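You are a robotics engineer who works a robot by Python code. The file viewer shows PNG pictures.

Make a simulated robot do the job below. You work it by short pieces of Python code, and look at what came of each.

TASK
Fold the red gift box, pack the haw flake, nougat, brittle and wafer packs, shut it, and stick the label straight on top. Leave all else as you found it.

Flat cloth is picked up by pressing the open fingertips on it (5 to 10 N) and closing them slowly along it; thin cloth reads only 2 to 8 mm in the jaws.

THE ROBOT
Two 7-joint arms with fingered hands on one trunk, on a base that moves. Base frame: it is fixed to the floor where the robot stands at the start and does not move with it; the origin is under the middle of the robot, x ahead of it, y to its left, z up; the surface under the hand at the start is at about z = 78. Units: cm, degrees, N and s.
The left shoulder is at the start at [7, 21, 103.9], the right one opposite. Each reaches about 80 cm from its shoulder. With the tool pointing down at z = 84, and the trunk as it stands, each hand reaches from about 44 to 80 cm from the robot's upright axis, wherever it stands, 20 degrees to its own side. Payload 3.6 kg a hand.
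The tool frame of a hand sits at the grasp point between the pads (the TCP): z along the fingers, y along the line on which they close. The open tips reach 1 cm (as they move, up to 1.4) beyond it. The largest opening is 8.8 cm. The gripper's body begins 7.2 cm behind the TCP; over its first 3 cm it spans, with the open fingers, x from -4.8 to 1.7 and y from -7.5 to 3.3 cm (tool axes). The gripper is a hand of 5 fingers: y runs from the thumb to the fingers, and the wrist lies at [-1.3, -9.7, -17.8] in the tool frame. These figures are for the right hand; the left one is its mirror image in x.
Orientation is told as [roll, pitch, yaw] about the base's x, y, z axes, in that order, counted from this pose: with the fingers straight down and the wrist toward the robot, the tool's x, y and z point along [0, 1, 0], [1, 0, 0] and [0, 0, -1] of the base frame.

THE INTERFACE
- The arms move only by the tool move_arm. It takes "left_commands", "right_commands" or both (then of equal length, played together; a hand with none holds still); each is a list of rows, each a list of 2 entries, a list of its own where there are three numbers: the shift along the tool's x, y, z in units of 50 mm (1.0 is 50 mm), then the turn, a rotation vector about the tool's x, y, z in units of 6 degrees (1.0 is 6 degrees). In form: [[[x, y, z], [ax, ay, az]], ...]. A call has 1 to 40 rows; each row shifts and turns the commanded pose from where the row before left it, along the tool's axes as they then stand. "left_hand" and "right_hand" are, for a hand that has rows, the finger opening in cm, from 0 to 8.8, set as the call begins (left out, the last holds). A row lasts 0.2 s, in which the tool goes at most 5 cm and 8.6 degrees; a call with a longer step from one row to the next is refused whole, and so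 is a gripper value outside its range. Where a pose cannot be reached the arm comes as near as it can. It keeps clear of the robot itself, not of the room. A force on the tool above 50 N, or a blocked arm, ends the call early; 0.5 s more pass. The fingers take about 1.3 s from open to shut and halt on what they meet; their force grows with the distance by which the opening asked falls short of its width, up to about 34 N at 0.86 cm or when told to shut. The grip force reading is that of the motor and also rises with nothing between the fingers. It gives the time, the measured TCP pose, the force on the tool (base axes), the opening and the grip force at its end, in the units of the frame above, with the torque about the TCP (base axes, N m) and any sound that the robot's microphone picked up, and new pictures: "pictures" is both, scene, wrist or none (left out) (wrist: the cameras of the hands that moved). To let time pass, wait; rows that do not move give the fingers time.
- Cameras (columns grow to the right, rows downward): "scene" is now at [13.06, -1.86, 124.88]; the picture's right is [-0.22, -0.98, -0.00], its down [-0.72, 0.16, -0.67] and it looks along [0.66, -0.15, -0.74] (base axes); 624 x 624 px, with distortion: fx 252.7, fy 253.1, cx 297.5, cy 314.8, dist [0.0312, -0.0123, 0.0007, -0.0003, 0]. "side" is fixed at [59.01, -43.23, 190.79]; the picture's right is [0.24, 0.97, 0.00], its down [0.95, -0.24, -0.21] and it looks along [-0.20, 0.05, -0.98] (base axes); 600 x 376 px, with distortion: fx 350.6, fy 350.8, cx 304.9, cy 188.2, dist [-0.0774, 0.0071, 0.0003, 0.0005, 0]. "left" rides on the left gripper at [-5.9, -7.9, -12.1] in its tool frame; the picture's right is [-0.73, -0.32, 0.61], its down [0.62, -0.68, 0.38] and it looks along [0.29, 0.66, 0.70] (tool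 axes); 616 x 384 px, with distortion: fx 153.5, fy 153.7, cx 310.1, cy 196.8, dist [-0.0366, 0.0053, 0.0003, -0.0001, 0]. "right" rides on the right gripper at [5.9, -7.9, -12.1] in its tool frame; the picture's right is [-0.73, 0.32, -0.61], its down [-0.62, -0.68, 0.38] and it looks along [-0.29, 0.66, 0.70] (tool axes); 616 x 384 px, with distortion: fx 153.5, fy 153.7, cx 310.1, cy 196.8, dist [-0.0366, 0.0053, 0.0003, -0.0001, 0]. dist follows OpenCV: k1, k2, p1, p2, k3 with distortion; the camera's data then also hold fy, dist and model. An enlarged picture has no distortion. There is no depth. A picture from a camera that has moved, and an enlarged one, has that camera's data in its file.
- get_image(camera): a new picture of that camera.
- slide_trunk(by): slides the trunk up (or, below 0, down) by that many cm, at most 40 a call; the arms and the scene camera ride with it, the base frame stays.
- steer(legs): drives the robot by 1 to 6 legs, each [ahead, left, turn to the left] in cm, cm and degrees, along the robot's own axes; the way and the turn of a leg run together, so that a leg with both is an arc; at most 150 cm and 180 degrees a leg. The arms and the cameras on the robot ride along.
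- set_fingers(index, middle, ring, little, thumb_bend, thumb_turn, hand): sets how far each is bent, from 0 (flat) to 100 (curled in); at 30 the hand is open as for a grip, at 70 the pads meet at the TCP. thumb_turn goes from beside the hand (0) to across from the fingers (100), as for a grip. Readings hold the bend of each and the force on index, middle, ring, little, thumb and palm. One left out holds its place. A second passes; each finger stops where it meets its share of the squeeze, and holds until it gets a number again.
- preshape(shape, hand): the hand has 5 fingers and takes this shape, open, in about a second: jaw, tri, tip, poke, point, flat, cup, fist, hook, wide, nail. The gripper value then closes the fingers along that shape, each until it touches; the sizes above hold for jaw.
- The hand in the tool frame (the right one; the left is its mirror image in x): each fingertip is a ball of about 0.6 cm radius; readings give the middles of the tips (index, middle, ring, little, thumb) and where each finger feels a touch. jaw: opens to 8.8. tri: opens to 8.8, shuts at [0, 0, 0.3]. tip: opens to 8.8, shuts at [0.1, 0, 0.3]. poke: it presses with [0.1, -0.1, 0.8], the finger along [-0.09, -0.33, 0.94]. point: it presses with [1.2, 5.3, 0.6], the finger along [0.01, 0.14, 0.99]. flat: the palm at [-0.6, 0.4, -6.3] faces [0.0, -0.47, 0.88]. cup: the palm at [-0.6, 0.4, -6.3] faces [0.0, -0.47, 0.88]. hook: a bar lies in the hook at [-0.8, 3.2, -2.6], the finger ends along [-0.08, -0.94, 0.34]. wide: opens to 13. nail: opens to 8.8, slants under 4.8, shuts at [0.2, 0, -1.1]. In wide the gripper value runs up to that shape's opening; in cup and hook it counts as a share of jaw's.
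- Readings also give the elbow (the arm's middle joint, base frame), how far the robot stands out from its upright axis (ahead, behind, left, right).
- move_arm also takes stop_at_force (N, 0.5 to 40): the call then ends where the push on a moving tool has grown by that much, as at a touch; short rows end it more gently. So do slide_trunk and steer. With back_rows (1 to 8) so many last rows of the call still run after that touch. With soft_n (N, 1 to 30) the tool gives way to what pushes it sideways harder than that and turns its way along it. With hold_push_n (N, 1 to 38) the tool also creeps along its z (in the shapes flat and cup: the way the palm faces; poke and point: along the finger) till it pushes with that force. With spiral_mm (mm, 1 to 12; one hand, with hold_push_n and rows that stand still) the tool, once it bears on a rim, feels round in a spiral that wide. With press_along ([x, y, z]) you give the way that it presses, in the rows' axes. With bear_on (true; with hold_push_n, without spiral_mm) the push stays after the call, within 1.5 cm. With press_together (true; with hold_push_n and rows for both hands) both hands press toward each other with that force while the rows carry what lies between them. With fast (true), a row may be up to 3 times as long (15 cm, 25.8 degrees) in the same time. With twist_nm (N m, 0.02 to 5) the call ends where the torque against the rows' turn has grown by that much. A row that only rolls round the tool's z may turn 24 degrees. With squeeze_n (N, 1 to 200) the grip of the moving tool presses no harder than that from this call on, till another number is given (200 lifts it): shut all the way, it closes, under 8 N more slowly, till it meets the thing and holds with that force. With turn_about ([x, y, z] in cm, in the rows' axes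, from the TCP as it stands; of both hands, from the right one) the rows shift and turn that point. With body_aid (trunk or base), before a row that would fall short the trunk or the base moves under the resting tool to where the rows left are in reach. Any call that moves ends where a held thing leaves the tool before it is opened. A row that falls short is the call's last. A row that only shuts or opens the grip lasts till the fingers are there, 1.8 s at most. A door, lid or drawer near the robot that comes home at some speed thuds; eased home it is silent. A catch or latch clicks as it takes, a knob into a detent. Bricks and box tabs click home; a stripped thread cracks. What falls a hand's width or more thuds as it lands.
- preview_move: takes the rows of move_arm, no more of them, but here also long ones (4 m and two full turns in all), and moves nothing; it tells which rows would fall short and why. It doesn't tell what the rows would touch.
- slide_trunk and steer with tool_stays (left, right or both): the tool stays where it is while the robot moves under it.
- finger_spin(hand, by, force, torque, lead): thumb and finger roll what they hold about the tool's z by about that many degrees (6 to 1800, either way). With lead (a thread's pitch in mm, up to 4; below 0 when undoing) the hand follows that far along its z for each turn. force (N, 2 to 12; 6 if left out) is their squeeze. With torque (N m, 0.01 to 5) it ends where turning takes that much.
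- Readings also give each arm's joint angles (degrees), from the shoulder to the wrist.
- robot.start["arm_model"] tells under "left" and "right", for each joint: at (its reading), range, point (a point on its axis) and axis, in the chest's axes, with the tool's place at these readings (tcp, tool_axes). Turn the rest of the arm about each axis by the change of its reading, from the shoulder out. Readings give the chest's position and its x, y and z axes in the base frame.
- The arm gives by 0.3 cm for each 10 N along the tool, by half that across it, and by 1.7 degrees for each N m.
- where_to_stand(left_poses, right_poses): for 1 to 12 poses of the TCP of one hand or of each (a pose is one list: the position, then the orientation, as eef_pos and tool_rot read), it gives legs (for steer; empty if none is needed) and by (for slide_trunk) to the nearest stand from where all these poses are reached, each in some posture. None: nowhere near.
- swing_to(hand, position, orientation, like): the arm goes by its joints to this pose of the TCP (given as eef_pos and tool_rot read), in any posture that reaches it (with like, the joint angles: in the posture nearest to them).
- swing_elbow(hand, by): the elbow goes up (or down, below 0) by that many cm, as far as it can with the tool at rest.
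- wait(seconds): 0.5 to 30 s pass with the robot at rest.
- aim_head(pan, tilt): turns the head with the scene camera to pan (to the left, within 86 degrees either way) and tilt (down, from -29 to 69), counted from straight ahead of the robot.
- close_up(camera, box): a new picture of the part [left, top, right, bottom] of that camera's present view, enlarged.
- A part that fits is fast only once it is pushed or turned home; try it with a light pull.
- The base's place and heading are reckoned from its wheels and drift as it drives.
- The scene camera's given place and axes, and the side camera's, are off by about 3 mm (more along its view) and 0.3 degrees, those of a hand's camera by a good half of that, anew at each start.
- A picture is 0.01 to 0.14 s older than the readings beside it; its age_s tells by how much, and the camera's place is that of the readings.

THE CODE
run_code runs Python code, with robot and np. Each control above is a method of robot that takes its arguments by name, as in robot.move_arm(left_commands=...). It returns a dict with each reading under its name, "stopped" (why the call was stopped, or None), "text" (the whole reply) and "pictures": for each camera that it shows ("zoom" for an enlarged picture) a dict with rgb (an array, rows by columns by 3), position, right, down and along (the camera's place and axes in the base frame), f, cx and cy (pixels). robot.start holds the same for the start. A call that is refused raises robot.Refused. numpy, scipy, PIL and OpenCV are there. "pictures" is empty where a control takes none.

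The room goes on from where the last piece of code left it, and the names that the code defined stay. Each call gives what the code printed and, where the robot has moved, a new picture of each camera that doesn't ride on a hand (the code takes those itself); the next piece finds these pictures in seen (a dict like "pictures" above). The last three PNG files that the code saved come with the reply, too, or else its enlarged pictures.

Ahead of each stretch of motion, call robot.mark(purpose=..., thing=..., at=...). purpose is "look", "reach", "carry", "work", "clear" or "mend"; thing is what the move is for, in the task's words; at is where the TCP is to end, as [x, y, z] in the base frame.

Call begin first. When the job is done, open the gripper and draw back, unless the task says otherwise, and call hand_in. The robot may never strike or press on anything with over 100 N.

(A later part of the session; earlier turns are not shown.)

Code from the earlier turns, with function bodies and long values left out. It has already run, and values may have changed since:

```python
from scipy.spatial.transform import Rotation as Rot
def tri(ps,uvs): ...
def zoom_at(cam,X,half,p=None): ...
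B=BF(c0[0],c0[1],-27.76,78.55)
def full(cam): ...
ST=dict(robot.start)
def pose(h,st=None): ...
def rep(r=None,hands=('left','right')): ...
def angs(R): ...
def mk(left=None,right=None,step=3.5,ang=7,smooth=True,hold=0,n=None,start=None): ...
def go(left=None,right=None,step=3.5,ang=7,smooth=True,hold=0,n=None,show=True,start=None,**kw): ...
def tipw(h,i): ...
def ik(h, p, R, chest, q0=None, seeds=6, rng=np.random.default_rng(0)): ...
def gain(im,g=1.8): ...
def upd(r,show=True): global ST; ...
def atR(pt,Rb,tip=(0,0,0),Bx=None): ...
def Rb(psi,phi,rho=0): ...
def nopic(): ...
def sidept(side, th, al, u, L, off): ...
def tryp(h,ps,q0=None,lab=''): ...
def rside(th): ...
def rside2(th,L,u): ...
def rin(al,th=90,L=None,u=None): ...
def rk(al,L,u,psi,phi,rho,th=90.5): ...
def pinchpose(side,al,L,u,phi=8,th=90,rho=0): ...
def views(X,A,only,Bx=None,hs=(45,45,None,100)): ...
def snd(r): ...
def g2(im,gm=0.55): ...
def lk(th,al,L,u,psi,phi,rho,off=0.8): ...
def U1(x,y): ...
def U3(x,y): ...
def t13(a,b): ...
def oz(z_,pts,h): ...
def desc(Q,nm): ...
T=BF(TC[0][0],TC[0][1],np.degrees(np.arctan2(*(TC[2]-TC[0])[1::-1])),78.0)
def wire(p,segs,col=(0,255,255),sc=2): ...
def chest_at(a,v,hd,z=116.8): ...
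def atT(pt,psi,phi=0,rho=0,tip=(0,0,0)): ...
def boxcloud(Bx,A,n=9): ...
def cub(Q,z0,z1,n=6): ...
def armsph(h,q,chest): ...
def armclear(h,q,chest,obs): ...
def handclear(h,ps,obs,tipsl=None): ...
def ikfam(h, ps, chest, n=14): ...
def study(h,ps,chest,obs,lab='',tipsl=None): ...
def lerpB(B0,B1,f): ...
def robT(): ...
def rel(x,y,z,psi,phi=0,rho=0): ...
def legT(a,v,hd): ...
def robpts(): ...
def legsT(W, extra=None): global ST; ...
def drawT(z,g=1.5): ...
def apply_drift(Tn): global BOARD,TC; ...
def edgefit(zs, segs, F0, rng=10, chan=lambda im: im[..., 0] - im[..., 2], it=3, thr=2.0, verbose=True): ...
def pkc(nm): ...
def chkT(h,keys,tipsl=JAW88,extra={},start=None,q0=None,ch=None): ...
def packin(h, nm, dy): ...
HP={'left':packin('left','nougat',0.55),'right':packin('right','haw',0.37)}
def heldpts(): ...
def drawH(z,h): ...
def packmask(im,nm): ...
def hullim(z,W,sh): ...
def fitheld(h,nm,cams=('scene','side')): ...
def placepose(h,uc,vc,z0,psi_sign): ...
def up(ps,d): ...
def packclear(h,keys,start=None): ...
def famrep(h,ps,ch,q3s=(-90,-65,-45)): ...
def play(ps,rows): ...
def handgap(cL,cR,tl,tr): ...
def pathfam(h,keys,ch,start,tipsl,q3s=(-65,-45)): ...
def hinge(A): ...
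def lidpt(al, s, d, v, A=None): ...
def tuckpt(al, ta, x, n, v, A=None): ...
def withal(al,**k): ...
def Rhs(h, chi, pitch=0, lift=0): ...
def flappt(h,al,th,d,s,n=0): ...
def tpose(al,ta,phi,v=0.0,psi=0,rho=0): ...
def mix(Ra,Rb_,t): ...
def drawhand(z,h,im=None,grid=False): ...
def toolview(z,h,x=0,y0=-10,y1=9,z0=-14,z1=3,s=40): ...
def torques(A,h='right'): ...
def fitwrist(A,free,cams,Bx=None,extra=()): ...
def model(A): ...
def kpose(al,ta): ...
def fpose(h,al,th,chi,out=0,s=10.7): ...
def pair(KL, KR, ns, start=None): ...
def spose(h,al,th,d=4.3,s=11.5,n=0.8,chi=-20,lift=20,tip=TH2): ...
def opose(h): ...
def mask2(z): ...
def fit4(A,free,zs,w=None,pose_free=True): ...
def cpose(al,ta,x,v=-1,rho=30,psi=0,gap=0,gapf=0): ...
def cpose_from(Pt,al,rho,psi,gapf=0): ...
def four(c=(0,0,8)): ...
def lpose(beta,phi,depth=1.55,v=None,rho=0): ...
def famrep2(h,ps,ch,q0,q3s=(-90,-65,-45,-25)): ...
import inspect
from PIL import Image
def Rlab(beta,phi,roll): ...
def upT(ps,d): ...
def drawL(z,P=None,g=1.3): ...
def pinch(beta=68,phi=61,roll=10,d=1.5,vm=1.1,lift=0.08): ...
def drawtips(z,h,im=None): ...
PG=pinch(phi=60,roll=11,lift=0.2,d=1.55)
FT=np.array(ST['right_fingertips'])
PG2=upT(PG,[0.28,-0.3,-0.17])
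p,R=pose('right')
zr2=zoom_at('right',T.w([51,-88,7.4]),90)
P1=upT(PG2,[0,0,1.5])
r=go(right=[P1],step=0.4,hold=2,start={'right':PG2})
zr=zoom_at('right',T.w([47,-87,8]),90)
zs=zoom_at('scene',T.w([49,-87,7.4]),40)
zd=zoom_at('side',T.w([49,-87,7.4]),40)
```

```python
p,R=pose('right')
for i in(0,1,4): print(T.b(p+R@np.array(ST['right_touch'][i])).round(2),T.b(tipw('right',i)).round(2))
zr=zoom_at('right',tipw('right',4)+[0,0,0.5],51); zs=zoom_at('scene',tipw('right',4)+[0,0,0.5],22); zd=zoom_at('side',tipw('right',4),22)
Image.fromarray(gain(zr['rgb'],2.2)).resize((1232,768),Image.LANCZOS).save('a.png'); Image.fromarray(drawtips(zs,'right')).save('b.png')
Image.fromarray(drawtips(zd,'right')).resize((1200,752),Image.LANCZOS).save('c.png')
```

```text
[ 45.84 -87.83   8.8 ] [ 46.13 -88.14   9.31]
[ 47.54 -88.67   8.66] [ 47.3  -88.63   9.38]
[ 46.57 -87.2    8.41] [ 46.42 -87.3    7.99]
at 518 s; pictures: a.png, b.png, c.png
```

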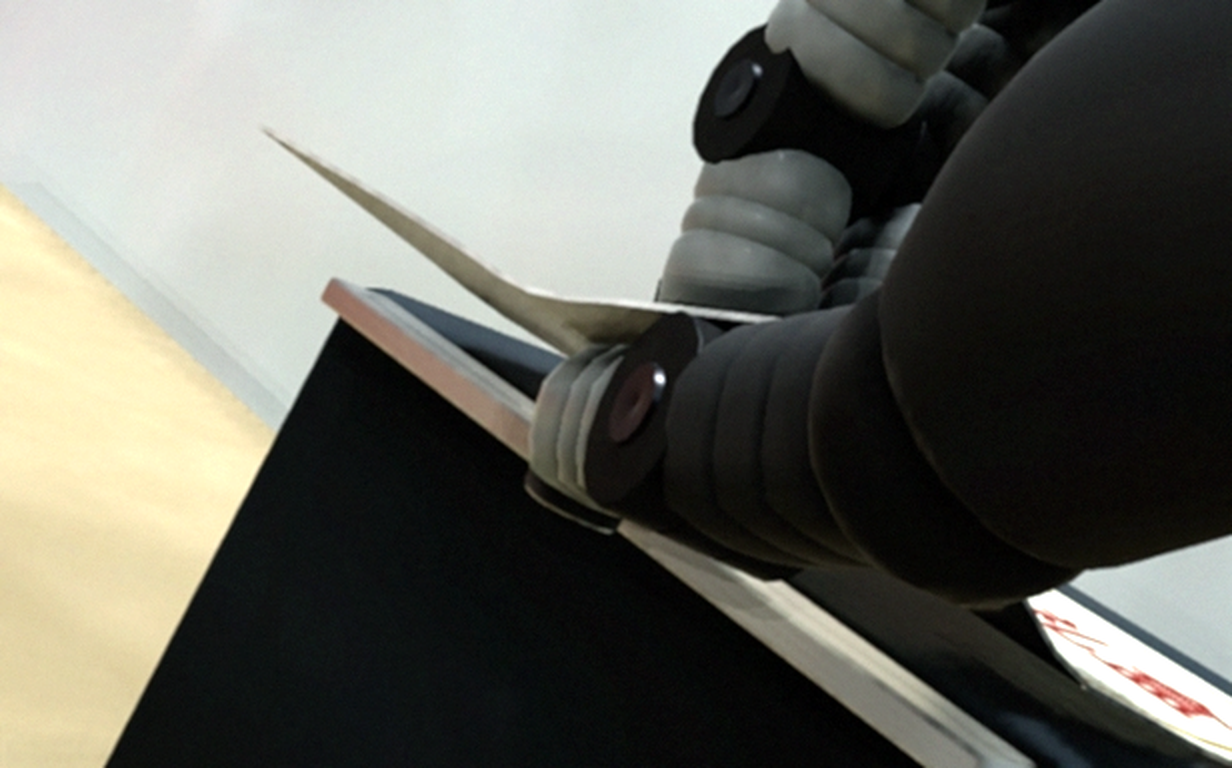

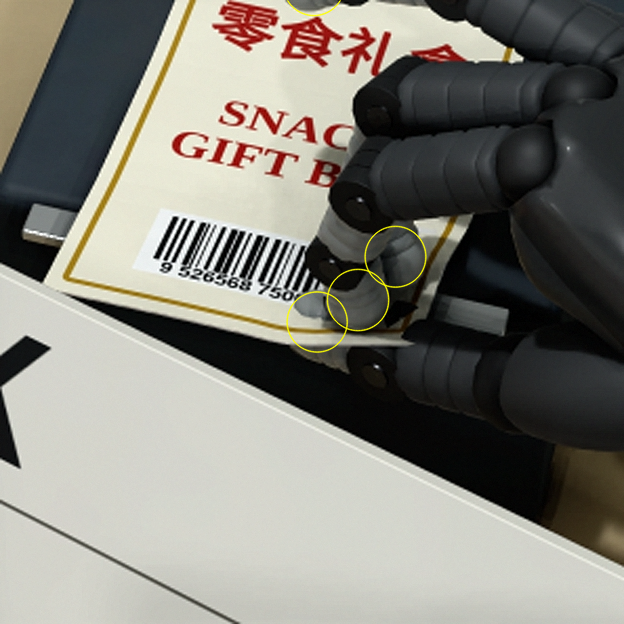

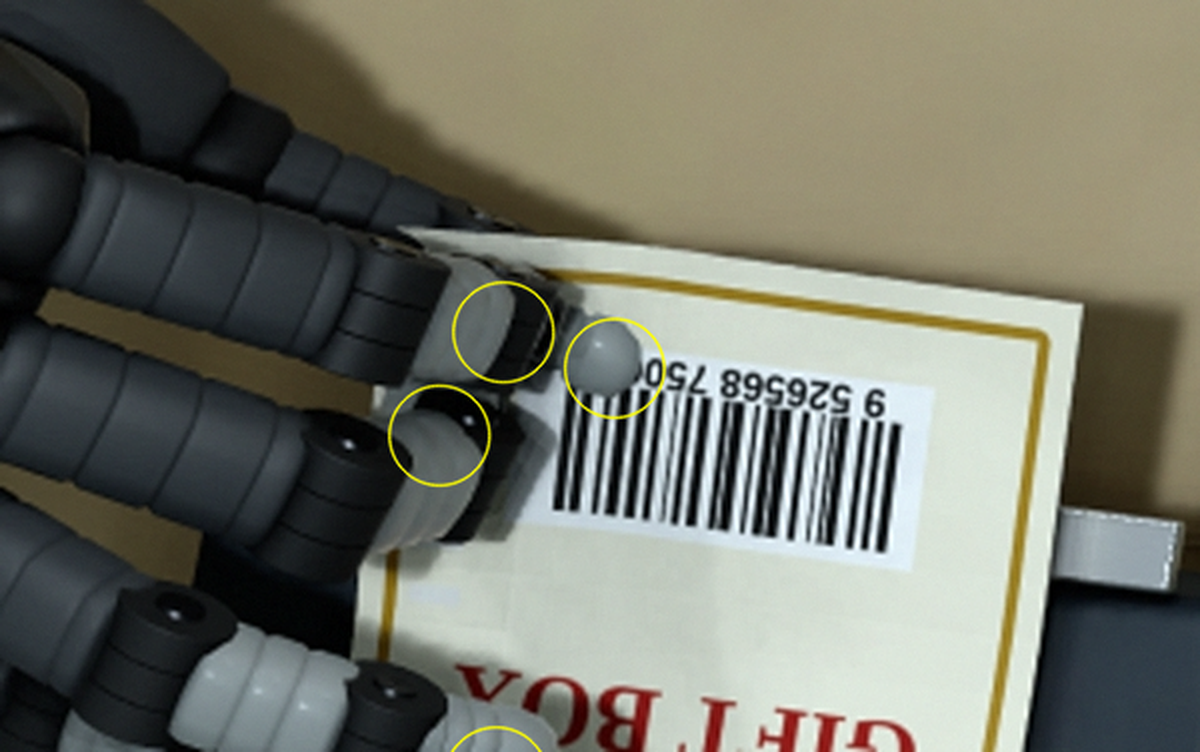

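```python
P2=upT(P1,[0.9,0,3.5])
r=go(right=[upT(P1,[0.25,0,1.7]),P2],step=0.5,hold=2,start={'right':P1},stop_at_force=6)
print(T.b(pose('right')[0]).round(2),T.b(P2[0]).round(2))
print(ST['right_bend'],ST['right_fingertips'],ST.get('right_touch'),ST['right_torque'],(np.array(ST['right_mean force'])@T.R).round(1))
zr=zoom_at('right',T.w([48,-87,10]),110); zs=zoom_at('scene',T.w([49,-87,9]),40); zd=zoom_at('side',T.w([49,-87,9]),40)
Image.fromarray(gain(zr['rgb'],1.8)).resize((1232,768),Image.LANCZOS).save('a.png'); Image.fromarray(drawL(zs)).save('b.png'); Image.fromarray(drawL(zd)).save('c.png')
```

```text
t 520.8 right box [ 34.49 -70.88  12.83] ang [48.6 58.3 20.5] F [ 0.1  0.3 -0.6] w 0.16 ff [5.1, 1.8, 0.0, 0.0, 7.2, 0.0] q6 26.3
[ 47.97 -86.91  13.06] [ 47.98 -87.    13.26]
[79.0, 79.0, 34.0, 35.0, 67.0, 100.0] [[0.44, -0.71, -1.0], [-0.84, -0.68, -1.19], [-2.31, 4.56, -0.07], [-3.5, 4.29, -1.41], [0.06, -1.58, 0.41]] [[0.62, -1.3, -0.48], [-1.18, -1.2, -0.77], None, None, [0.09, -1.12, 0.28]] [0.03, 0.02, 0.02] [ 0.1 -0.1  0.3]
at 521 s; pictures: scene, side, a.png, b.png, c.png
```

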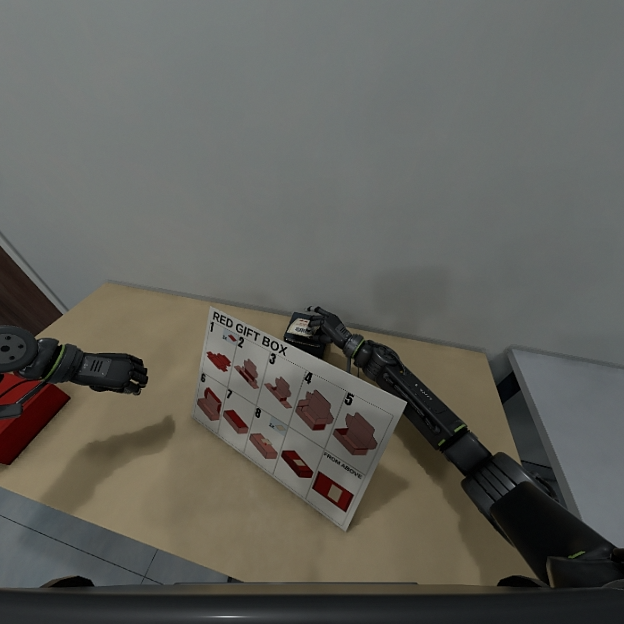

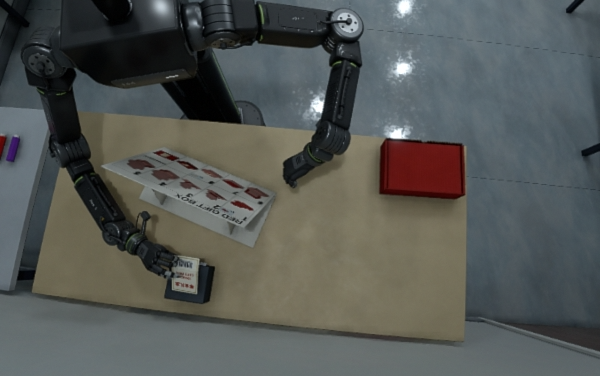

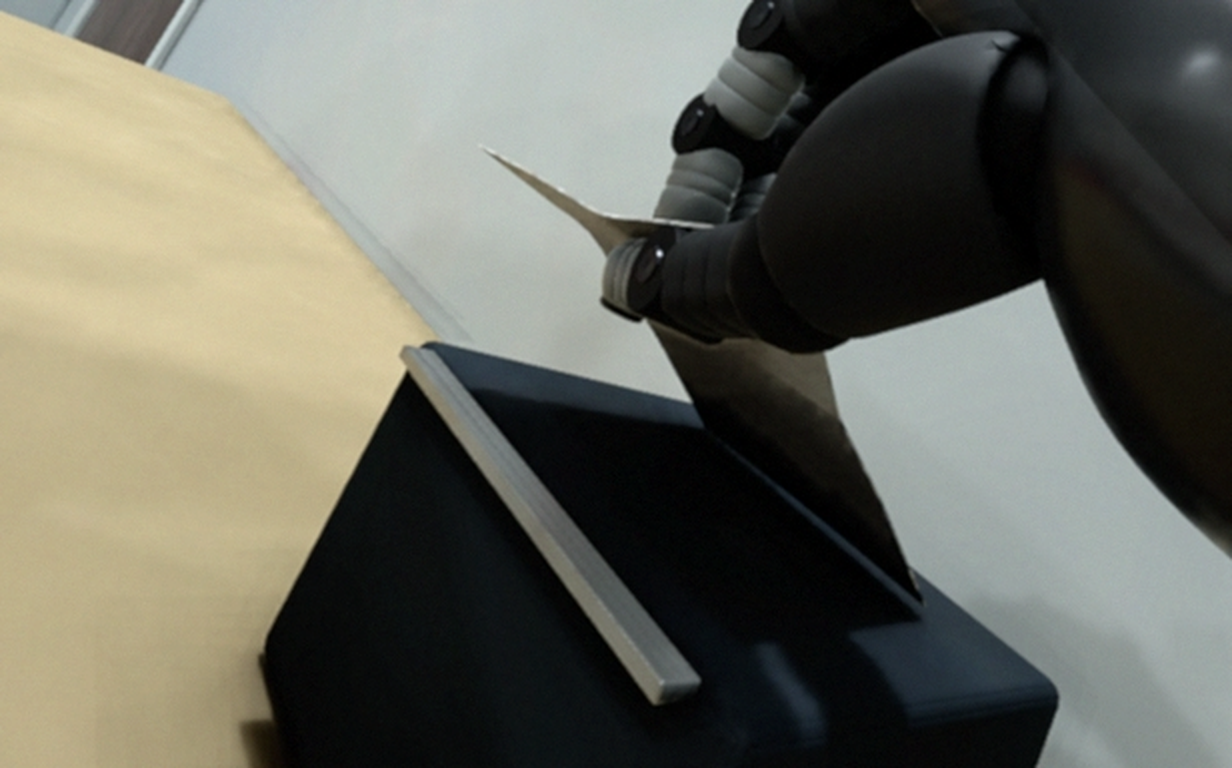

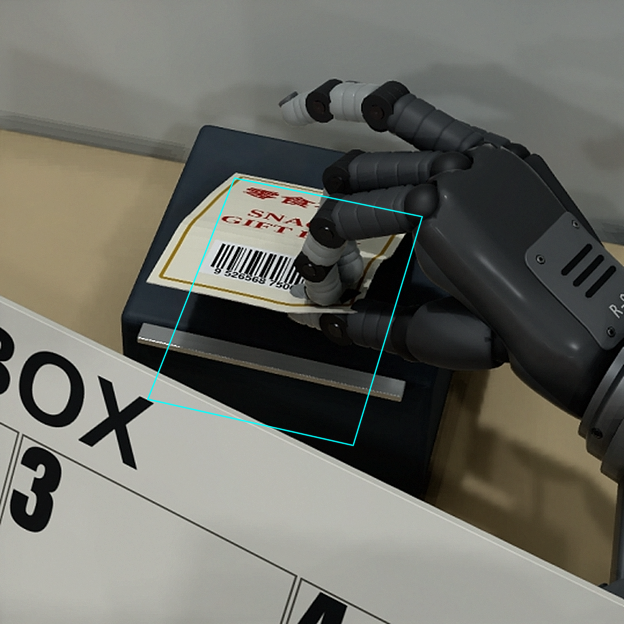

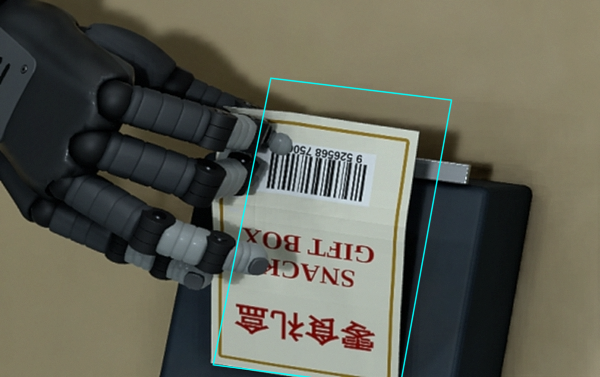

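```python
P3=upT(P2,[2.2,0,4.0])
r=go(right=[upT(P2,[0.9,0,2.0]),P3],step=0.5,hold=2,start={'right':P2},stop_at_force=6)
print(T.b(pose('right')[0]).round(2),T.b(P3[0]).round(2))
print(ST['right_bend'],ST['right_fingertips'],ST.get('right_touch'),ST['right_torque'],(np.array(ST['right_mean force'])@T.R).round(1))
zr=zoom_at('right',T.w([51,-87,12]),120); zs=zoom_at('scene',T.w([51,-87,12]),40); zd=zoom_at('side',T.w([52,-87,12]),40)
Image.fromarray(gain(zr['rgb'],1.8)).resize((1232,768),Image.LANCZOS).save('a.png'); Image.fromarray(drawL(zs)).save('b.png'); Image.fromarray(drawL(zd)).save('c.png')
```

```text
t 523.6 right box [ 36.83 -71.06  17.08] ang [48.6 58.3 20.5] F [0.4 0.4 0.4] w 0.1 ff [5.3, 1.8, 0.1, 0.0, 7.1, 0.0] q6 23.3
[ 50.31 -87.02  17.31] [ 50.18 -87.    17.26]
[79.0, 79.0, 34.0, 35.0, 67.0, 100.0] [[0.44, -0.71, -1.0], [-0.84, -0.68, -1.19], [-2.31, 4.56, -0.07], [-3.5, 4.29, -1.41], [0.06, -1.58, 0.41]] [[0.68, -1.29, -0.52], [-1.22, -1.25, -0.81], None, None, [0.15, -1.11, 0.26]] [0.0, -0.03, 0.01] [-0.2  0.5 -0.1]
at 524 s; pictures: scene, side, a.png, b.png, c.png
```

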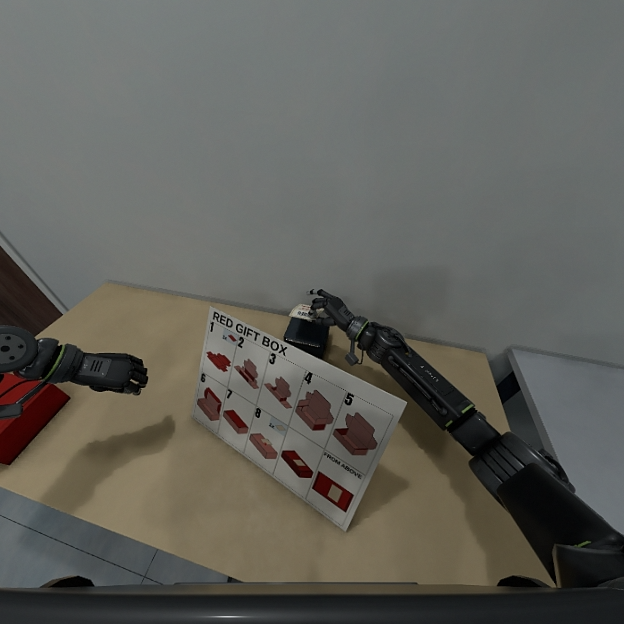

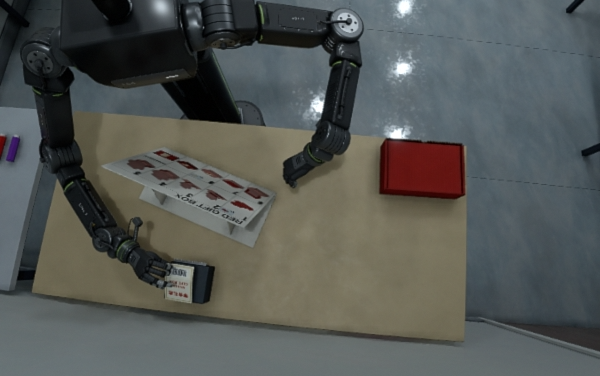

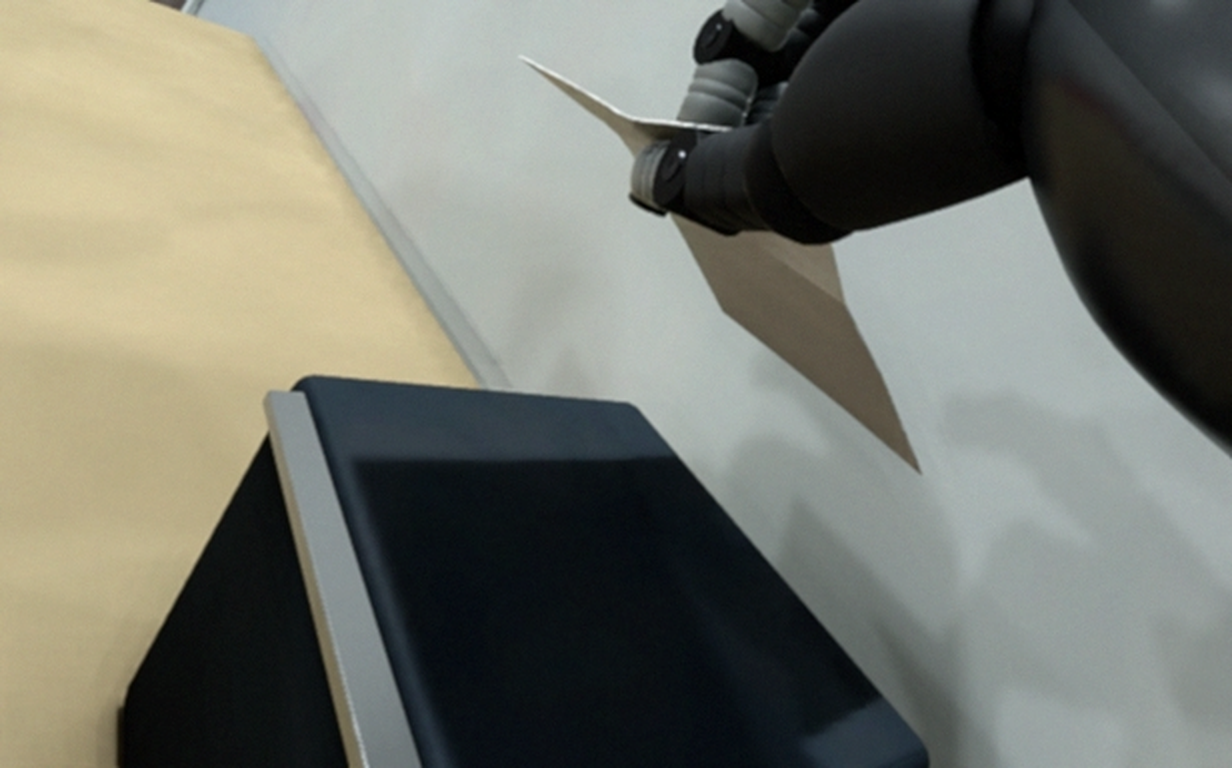

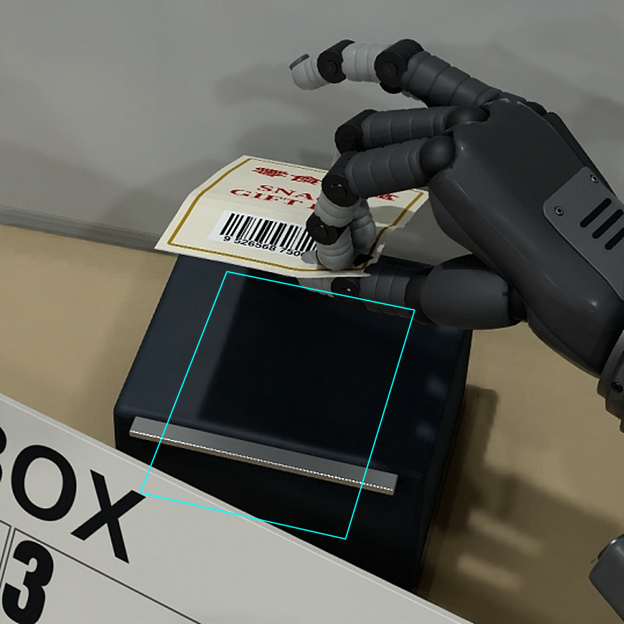

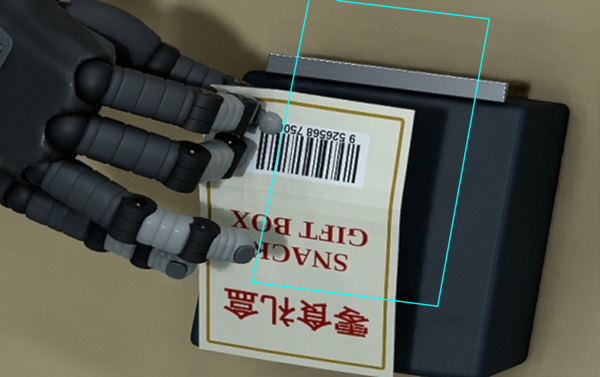

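```python
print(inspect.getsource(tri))
p,R=pose('right')
zd2=zoom_at('side',T.w([54,-87,14]),36)
Image.fromarray(gain(zd2['rgb'],1.3)).resize((1200,752),Image.LANCZOS).save('a.png')
for nm,ob in dict(FL=[(zr,(259.5,28)),(zs,(155,248)),(zd,(415,109))],BL=[(zr,(361,155.5)),(zs,(244,155))],BR=[(zr,(460,236)),(zd,(199,349))],KL=[(zs,(190,195)),(zd,(401,205))]).items():
    try:
        X=tri(ob)
    except Exception as e:
        X=tri(*[o for oo in ob for o in oo])
    print(nm,X)
    X=np.array(X[0]) if isinstance(X,tuple) else X
    print(nm,T.b(X).round(2),((X-p)@R).round(2))
```

```text
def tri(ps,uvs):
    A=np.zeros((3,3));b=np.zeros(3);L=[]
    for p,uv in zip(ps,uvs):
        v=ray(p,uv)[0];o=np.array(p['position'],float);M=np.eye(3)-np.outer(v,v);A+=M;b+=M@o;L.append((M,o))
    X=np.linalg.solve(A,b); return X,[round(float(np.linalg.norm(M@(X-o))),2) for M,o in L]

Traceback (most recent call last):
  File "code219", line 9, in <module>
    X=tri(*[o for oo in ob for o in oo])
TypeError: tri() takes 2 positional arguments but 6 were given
at 524 s; pictures: a.png
```

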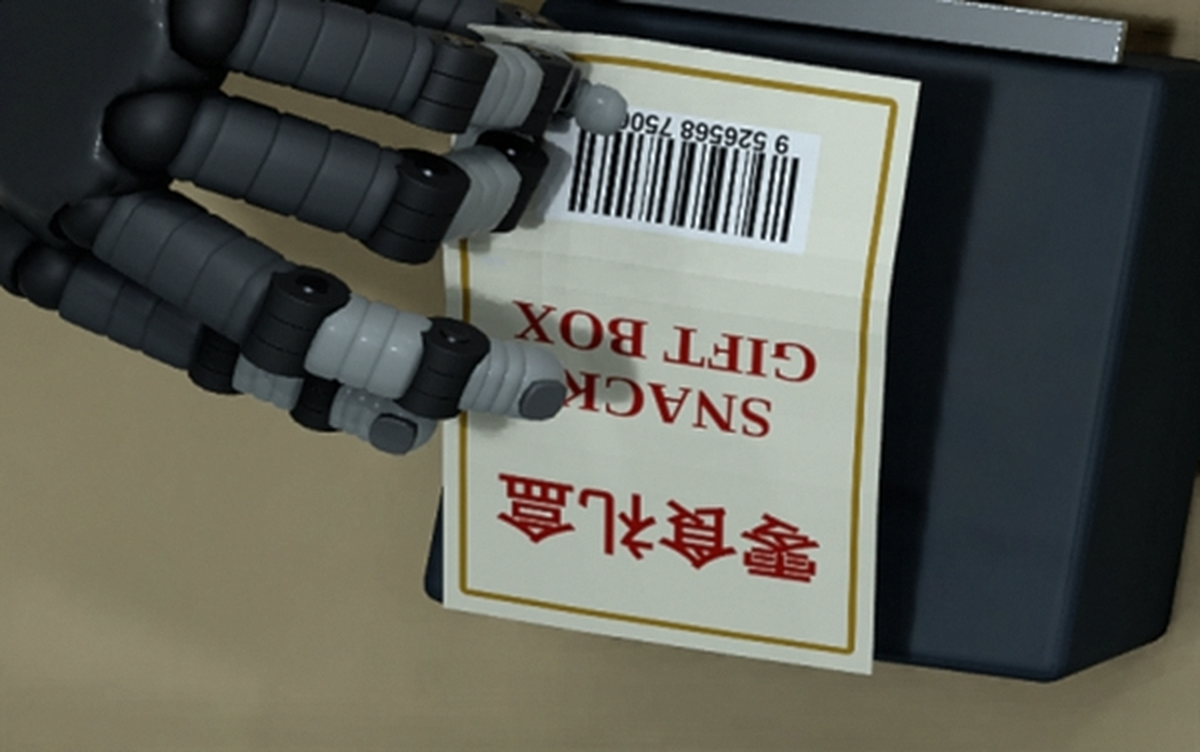

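```python
LP={}
for nm,ob in dict(FL=[(zr,(259.5,28)),(zs,(155,248)),(zd2,(460,40))],BL=[(zr,(361,155.5)),(zs,(244,155)),(zd2,(435.5,337))],BR=[(zr,(460,236)),(zd2,(221.5,303))],KL=[(zs,(190,195)),(zd2,(444,145))],FR=[(zs,(378,276)),(zd2,(234,12))],KR=[(zr,(423,152.5)),(zd2,(222,150))]).items():
    X,e=tri([o[0] for o in ob],[o[1] for o in ob]); LP[nm]=(X-p)@R
    print(nm,T.b(X).round(2),((X-p)@R).round(2),e)
print(np.linalg.norm(LP['BL']-LP['BR']),np.linalg.norm(LP['FL']-LP['KL'])+np.linalg.norm(LP['BL']-LP['KL']))
print([T.b(tipw('right',i)).round(2) for i in(0,1,4)])
```

```text
FL [ 48.64 -81.76  16.3 ] [3.28 0.7  4.5 ] [0.11, 0.01, 0.11]
BL [ 58.89 -82.37  11.66] [-7.14 -0.05  8.73] [0.07, 0.01, 0.06]
BR [ 58.44 -89.95  11.87] [-9.49 -3.08  2.18] [0.03, 0.03]
KL [ 52.12 -81.96  15.59] [-0.1   1.19  5.51] [0.08, 0.08]
FR [ 48.41 -89.38  17.07] [ 0.82 -1.8  -2.31] [0.13, 0.13]
KR [ 53.07 -89.68  15.03] [-3.91 -2.09 -0.44] [0.06, 0.06]
7.591442401158214 11.39731160220823
[array([ 49.43, -87.98,  17.28]), array([ 50.56, -88.6 ,  17.16]), array([ 49.82, -87.29,  15.77])]
at 524 s; pictures: none, as the robot has not moved
```

```python
zz=zoom_at('side',T.w([53.5,-86,14.5]),38)
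acc=np.mean([zoom_at('side',T.w([53.5,-86,14.5]),38)['rgb'].astype(float) for _ in range(6)],0)
g=acc[...,1]; lo,hi=np.percentile(g[g>130],[15,99.5]); im=np.clip((g-lo)/(hi-lo),0,1)*255
Image.fromarray(im.astype(np.uint8)).resize((1200,752),Image.LANCZOS).save('a.png')
p,R=pose('right')
zr=zoom_at('right',p+R@[-5,-1.5,3],70)
acc=np.mean([zoom_at('right',p+R@[-5,-1.5,3],70)['rgb'].astype(float) for _ in range(6)],0)
Image.fromarray(np.clip((acc-40)*2.6,0,255).astype(np.uint8)).resize((1232,768),Image.LANCZOS).save('b.png')
print(robT(), T.b(np.array(ST['chest']if 'chest' in ST else [0,0,0])[:3]) if False else [k for k in ST])
```

```text
(np.float64(-9.816478835225631), np.float64(-99.28212806456628), np.float64(14.48546074067532)) ['stopped', 'text', 'time', 'left_eef_pos', 'left_tool_rot', 'left_contact_force', 'left_mean force', 'left_torque', 'left_grip_width', 'left_gripper_force', 'left_shape', 'left_bend', 'left_finger forces', 'left_fingertips', 'left_joint angles', 'left_elbow', 'right_eef_pos', 'right_tool_rot', 'right_contact_force', 'right_mean force', 'right_torque', 'right_grip_width', 'right_gripper_force', 'right_shape', 'right_bend', 'right_finger forces', 'right_fingertips', 'right_touch', 'right_joint angles', 'right_elbow', "right joints allow a turn about the tool's z of", 'trunk travel left (down, up)', 'robot x, y, heading', 'stands out', 'chest position', 'chest axes', 'head pan, tilt']
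at 524 s; pictures: a.png, b.png
```

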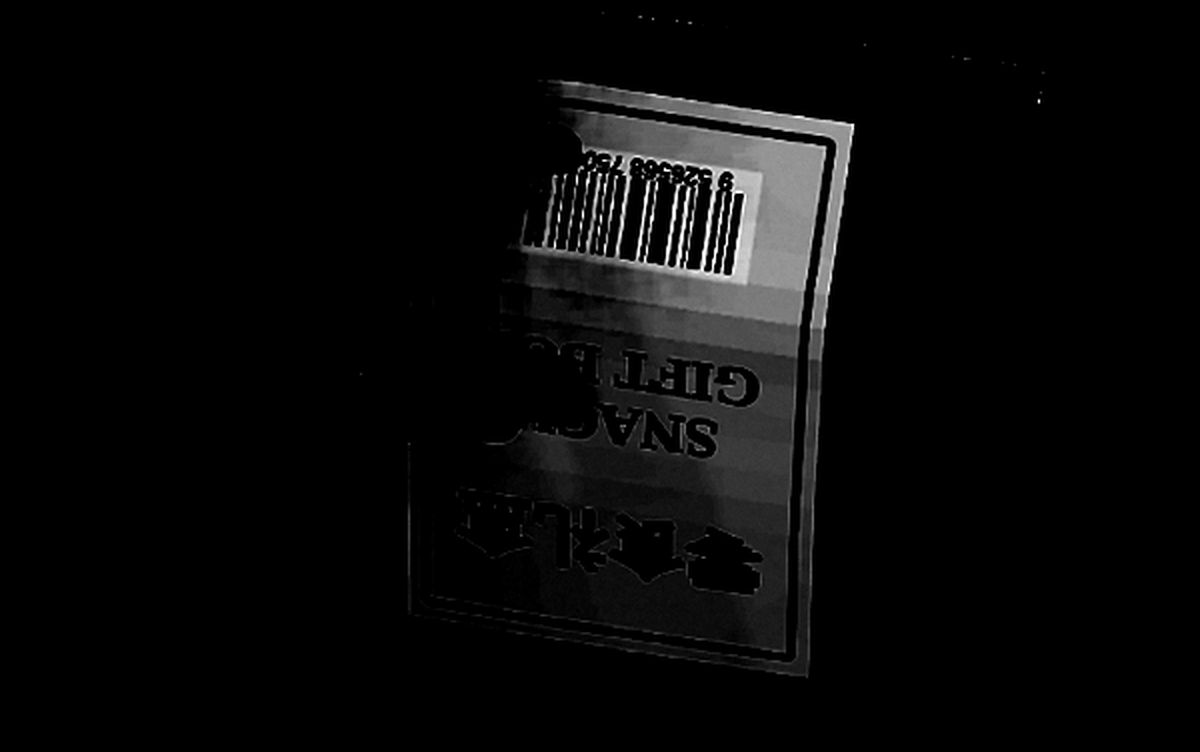

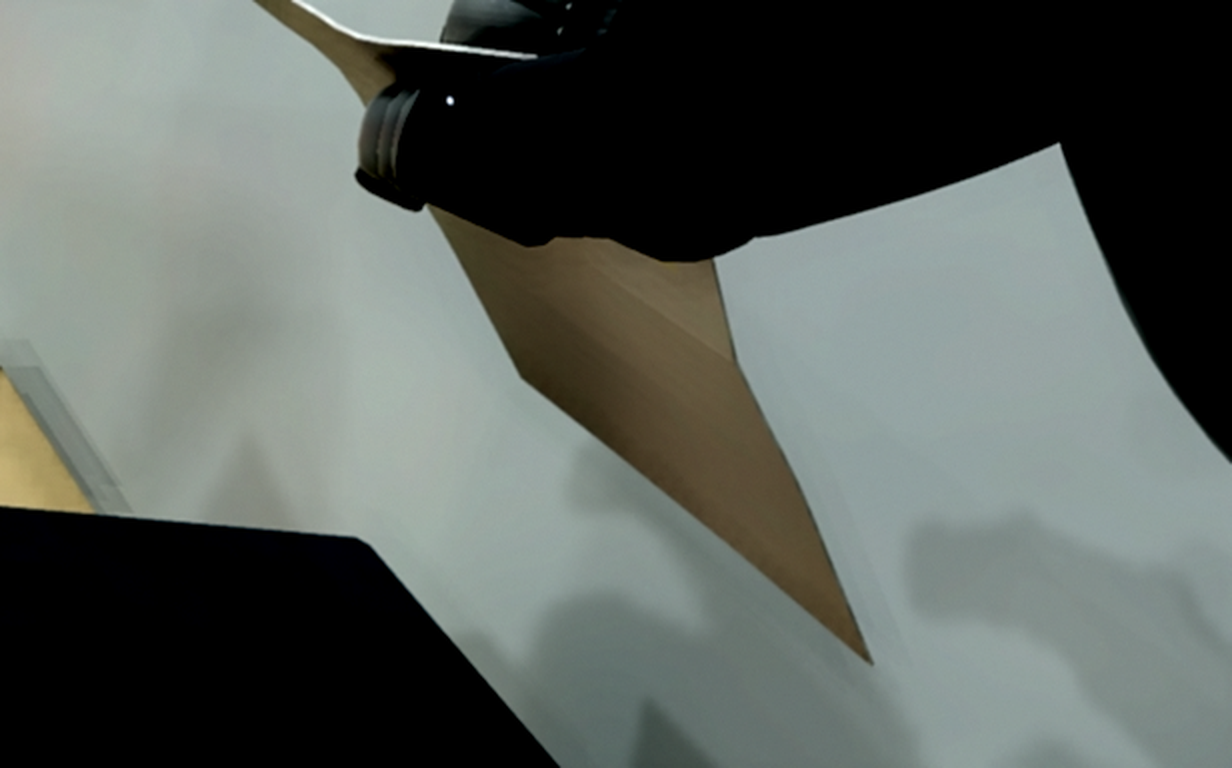

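```python
print('left',ST['left_joint angles'],angs(pose('left')[1]),B.a,T.a,ST['chest position'])
print('B in T',T.b(B.w([0,0,0])).round(2),B.a-T.a)
RH=T.R.T@pose('right')[1]   # hand orientation in table frame
def placepose(u=5.85,v=-1.85,z=7.6,R0=None):
    R0=RH if R0 is None else R0
    e=R0@(LP['BL']-LP['BR']); yaw=np.degrees(np.arctan2(e[1],e[0]))-90
    Rb_=Rot.from_euler('z',-yaw,degrees=True).as_matrix()@R0
    return atR([u,v,z],Rb_,(LP['BL']+LP['BR'])/2,B)
PP=placepose(); print(B.b(PP[0]).round(2),angs(PP[1]))
PE=up(PP,[-1.4,0,-3.2])
qr=np.array(ST['right_joint angles']); ql=np.array(ST['left_joint angles'])
Ls=[atR([4,-1.85,7.6],Rb(-90,20,0),(0.9,0,0.85)),atR([-4,-4.4,7.6],Rb(-90,10,0),(0.9,0,0.85)),atR([4,0.7,7.6],Rb(-90,10,0),(0.9,0,0.85))]
for a in(-39,-44):
  for v in(-18,-24,-30):
    for hd in(2,12):
        ch=chest_at(a,v,hd,120.3); s=''
        for ps in(PP,PE):
            q,e,m=ik('right',*ps,ch,qr,seeds=1); s+=' R e%.1f m%.0f'%(e,m)
        s+=str(q.round(0))
        for ps in Ls:
            q,e,m=ik('left',*ps,ch,ql,seeds=1); s+=' L e%.1f m%.0f'%(e,m)
        print(a,v,hd,s,q.round(0))
```

```text
left [-12.3, 73.9, 7.5, 113.2, 104.7, -67.5, -75.5] [-72.88   0.1   12.  ] -18.415377314596373 -20.08546074067532 [-7.56, -69.73, 120.28]
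B in T [ 11.42 -17.06   0.23] 1.6700834260789463
[-2.44 -3.19 13.15] [53.62 58.3  20.5 ]
-39 -18 2  R e0.0 m45 R e0.0 m42[ 22.  39. -51.  88. -17.  39.  68.] L e0.0 m28 L e0.0 m35 L e0.0 m28 [ 63.  25. -78.  71. 107. -53. -61.]
-39 -18 12  R e0.0 m45 R e0.0 m44[ 13.  51. -47.  95.   1.  37.  53.] L e0.0 m24 L e0.0 m33 L e0.0 m24 [ 66.   8. -82.  55. 112. -57. -70.]
-39 -24 2  R e0.0 m51 R e0.0 m48[ 23.  31. -52.  87. -23.  33.  70.] L e0.0 m25 L e0.0 m34 L e0.0 m26 [ 63.  32. -78.  73. 112. -55. -68.]
-39 -24 12  R e0.0 m45 R e0.0 m49[ 14.  42. -46.  95.  -9.  30.  58.] L e0.0 m21 L e0.0 m31 L e0.0 m22 [ 67.  15. -83.  58. 116. -59. -75.]
-39 -30 2  R e0.0 m47 R e0.0 m46[ 24.  23. -53.  84. -29.  28.  72.] L e0.0 m21 L e0.0 m32 L e0.0 m23 [ 63.  38. -79.  72. 118. -58. -75.]
-39 -30 12  R e0.0 m48 R e0.0 m51[ 17.  33. -48.  93. -15.  24.  61.] L e0.0 m17 L e0.0 m29 L e0.0 m19 [ 68.  21. -84.  57. 122. -62. -81.]
-44 -18 2  R e0.0 m40 R e0.0 m37[ 31.  35. -55.  76. -14.  44.  69.] L e0.0 m21 L e0.0 m32 L e0.0 m23 [ 66.  15. -78.  50. 114. -58. -73.]
-44 -18 12  R e0.0 m42 R e0.0 m40[ 19.  46. -46.  84.  -6.  41.  62.] L e0.7 m9 L e0.0 m28 L e0.2 m10 [ 70. -13. -79.  12. 120. -68. -91.]
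-44 -24 2  R e0.0 m45 R e0.0 m43[ 30.  27. -53.  75. -22.  38.  71.] L e0.0 m18 L e0.0 m31 L e0.0 m20 [ 67.  22. -79.  52. 119. -61. -78.]
-44 -24 12  R e0.0 m49 R e0.0 m46[ 22.  39. -48.  84. -10.  35.  63.] L e0.4 m8 L e0.0 m27 L e0.0 m11 [ 71.  -3. -82.  20. 124. -70. -92.]
-44 -30 2  R e0.0 m43 R e0.0 m42[ 32.  19. -55.  72. -24.  34.  71.] L e0.0 m14 L e0.0 m28 L e0.0 m17 [ 68.  28. -81.  51. 124. -64. -85.]
-44 -30 12  R e0.0 m54 R e0.0 m51[ 23.  30. -47.  82. -19.  30.  67.] L e0.5 m4 L e0.0 m25 L e0.0 m6 [ 72.   1. -84.  16. 128. -75. -98.]
at 524 s; pictures: none, as the robot has not moved
```

```python
HP['right']=np.array([LP[k] for k in('FL','KL','BL','BR','KR','FR')]+[(LP['BL']+LP['BR'])/2,(LP['FL']+LP['FR'])/2])
HP['left']=None
TR=atR([40,-123,19.5],RH,(0,0,0),T)
keys=[atR([47.5,-98,19],RH,(0,0,0),T),TR]
chkT('right',keys,FT.tolist())
print(robot.preview_move(**mk(right=keys,step=3))['text'])
print(T.b(HP['right']@TR[1].T+TR[0]).round(1))
```

```text
right 12 rows e0.00 m22 [-26.  64.   9.  92.  -5.  59.  76.] {'disp': (5.6, 'thumb3', 1), 'table': (12.0, 'wrist', 1)}
every row is in reach
right fingertips at the last pose, as now bent (base frame): [[29.4, -109.9, 97.3], [30.2, -110.8, 97.2], [34.3, -109.5, 100.9], [34.4, -111.4, 101.2], [29.9, -109.3, 95.9]]
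[[  38.3 -117.7   18.5]
 [  41.8 -117.9   17.8]
 [  48.6 -118.4   13.8]
 [  48.1 -125.9   14.1]
 [  42.8 -125.7   17.2]
 [  38.1 -125.4   19.3]
 [  48.4 -122.1   14. ]
 [  38.2 -121.5   18.9]]
at 524 s; pictures: scene, side
```

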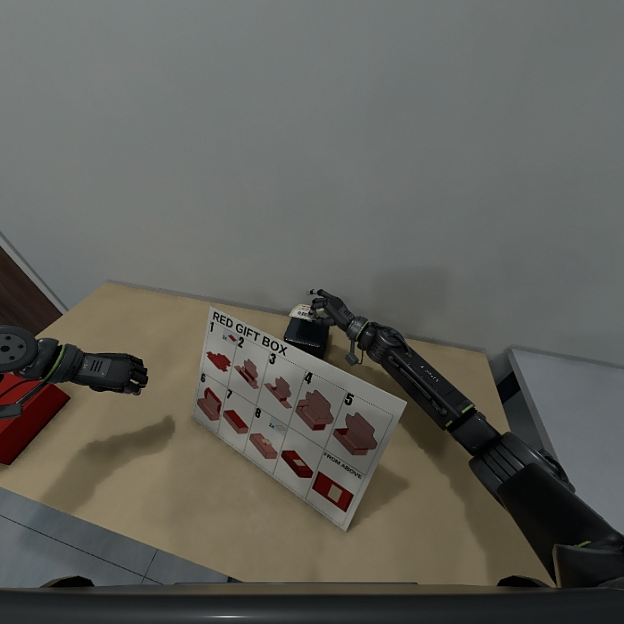

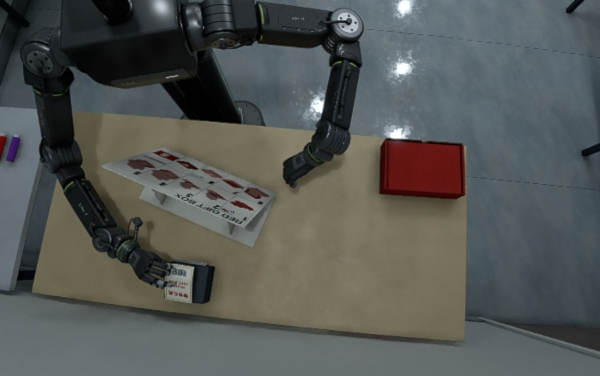

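```python
TR=atR([39,-121.5,19.5],RH,(0,0,0),T)
robot.mark(purpose='carry',thing='label',at=TR[0].round(1).tolist())
r=go(right=[atR([47.5,-98,19],RH,(0,0,0),T),TR],step=3,hold=1,start={'right':P3})
print(ST['right_joint angles'],ST['right_fingertips'],ST.get('right_touch'),T.b(np.array(ST['right_elbow'])).round(1))
L=legsT([(-46,-97,6),(-39,-22,2)],heldpts())
L=legsT([(-47,-96,2),(-44,-50,2),(-39,-22,2)],heldpts())
p,R=pose('right'); z=zoom_at('scene',p+R@[-3,0,3],45); Image.fromarray(gain(z['rgb'],1.5)).save('a.png')
```

```text
t 527.0 right box [  24.48 -105.18   19.32] ang [48.7 58.2 20.5] F [-0.1 -0.1 -0.5] w 0.09 ff [5.0, 1.6, 0.0, 0.0, 6.3, 0.1] q6 56.3
[-28.4, 59.9, 13.4, 96.9, -11.3, 56.3, 79.6] [[0.44, -0.71, -1.0], [-0.84, -0.68, -1.19], [-2.31, 4.56, -0.07], [-3.5, 4.29, -1.41], [0.14, -1.47, 0.35]] [[0.67, -1.19, -0.5], [-1.19, -1.21, -0.69], None, None, [0.03, -1.1, 0.27]] [   4.9 -145.2   27.9]
(-46, -97, 6) [-35.2   8.7  -8.5] {'board': (10.7, np.float64(0.0), array([ 23., -57.,  17.])), 'box': (26.0, np.float64(0.0), array([ 15., -48.,  34.])), 'disp': (25.7, np.float64(0.0), array([  48., -117.,   14.]))}
(-39, -22, 2) [12.2 74.3 -4. ] {'board': (8.1, np.float64(0.24), array([   9., -106.,   14.])), 'box': (8.6, np.float64(0.76), array([-1., -5., 16.])), 'disp': (37.9, np.float64(0.62), array([ 11., -79.,  14.]))}
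(-47, -96, 2) [-36.4   8.6 -12.5] {'board': (10.7, np.float64(0.0), array([ 23., -57.,  17.])), 'box': (26.0, np.float64(0.0), array([ 15., -48.,  34.])), 'disp': (25.7, np.float64(0.0), array([  48., -117.,   14.]))}
(-44, -50, 2) [ 4.6 45.9  0. ] {'board': (10.1, np.float64(0.48), array([   7., -103.,   14.])), 'box': (9.7, np.float64(1.0), array([ -3., -15.,  16.])), 'disp': (40.4, np.float64(1.0), array([  8., -80.,  14.]))}
(-39, -22, 2) [ 6.  27.8  0. ] {'board': (14.6, np.float64(0.0), array([  8., -80.,  14.])), 'box': (8.7, np.float64(0.41), array([-1., -4., 16.])), 'disp': (39.8, np.float64(0.21), array([  9., -74.,  14.]))}
at 527 s; pictures: scene, side, a.png
```

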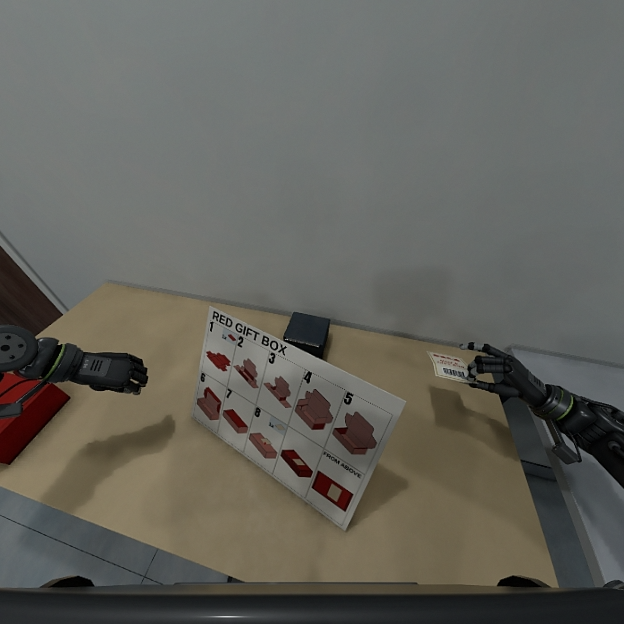

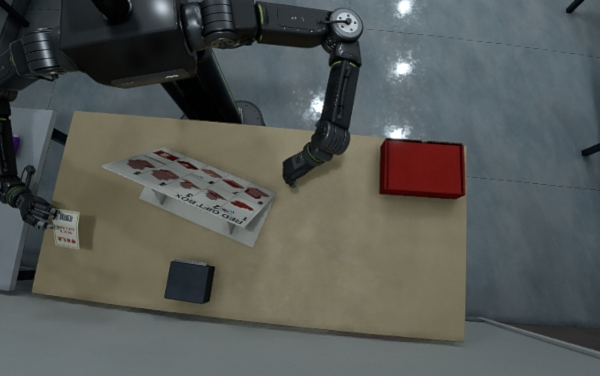

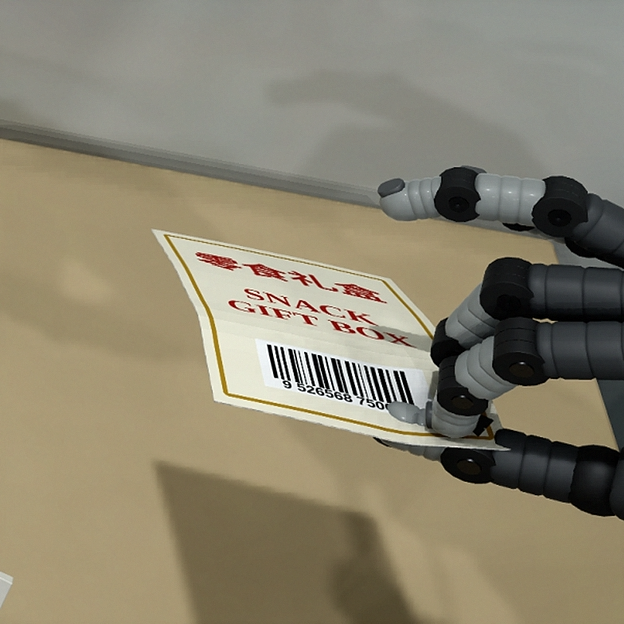

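```python
L=legsT([(-46,-97,6),(-39,-22,2)],heldpts())
robot.mark(purpose='carry',thing='label',at=PP[0].round(1).tolist())
r=upd(robot.steer(legs=[[float(x) for x in l] for l in L]),False); rep(r)
print(robT(),ST['right_fingertips'],ST.get('right_touch'),ST['head pan, tilt'],ST['chest position'])
z=full('scene'); Image.fromarray(drawT(z)).save('a.png')
p,R=pose('right'); z2=zoom_at('scene',p+R@[-3,0,3],45); Image.fromarray(gain(z2['rgb'],1.5)).save('b.png')
```

```text
(-46, -97, 6) [-35.2   8.7  -8.5] {'board': (10.7, np.float64(0.0), array([ 23., -57.,  17.])), 'box': (26.0, np.float64(0.0), array([ 15., -48.,  34.])), 'disp': (25.7, np.float64(0.0), array([  48., -117.,   14.]))}
(-39, -22, 2) [12.2 74.3 -4. ] {'board': (8.1, np.float64(0.24), array([   9., -106.,   14.])), 'box': (8.6, np.float64(0.76), array([-1., -5., 16.])), 'disp': (37.9, np.float64(0.62), array([ 11., -79.,  14.]))}
t 533.2 left box [-10.4   29.53  15.79] ang [-85.2   0.1  12. ] F [-0.  -0.3 -0.6] w 0.24 ff [0.0, 0.0, 0.1, 0.1, 0.0, 0.0] q6 -67.5
t 533.2 right box [ -8.2  -37.84  19.11] ang [36.2 58.2 20.6] F [ 0.3 -1.1  0.4] w 0.09 ff [5.0, 1.6, 0.0, 0.1, 6.3, 0.0] q6 56.3
(np.float64(-38.581407749794586), np.float64(-23.033273223724272), np.float64(1.8854607406753203)) [[0.44, -0.71, -1.0], [-0.84, -0.68, -1.19], [-2.31, 4.56, -0.07], [-3.5, 4.29, -1.41], [0.14, -1.47, 0.35]] [[0.62, -1.13, -0.48], [-1.28, -1.14, -0.8], None, None, [0.11, -1.13, 0.25]] [0.1, 45.1] [-8.46, 11.49, 120.33]
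at 533 s; pictures: scene, side, a.png, b.png
```

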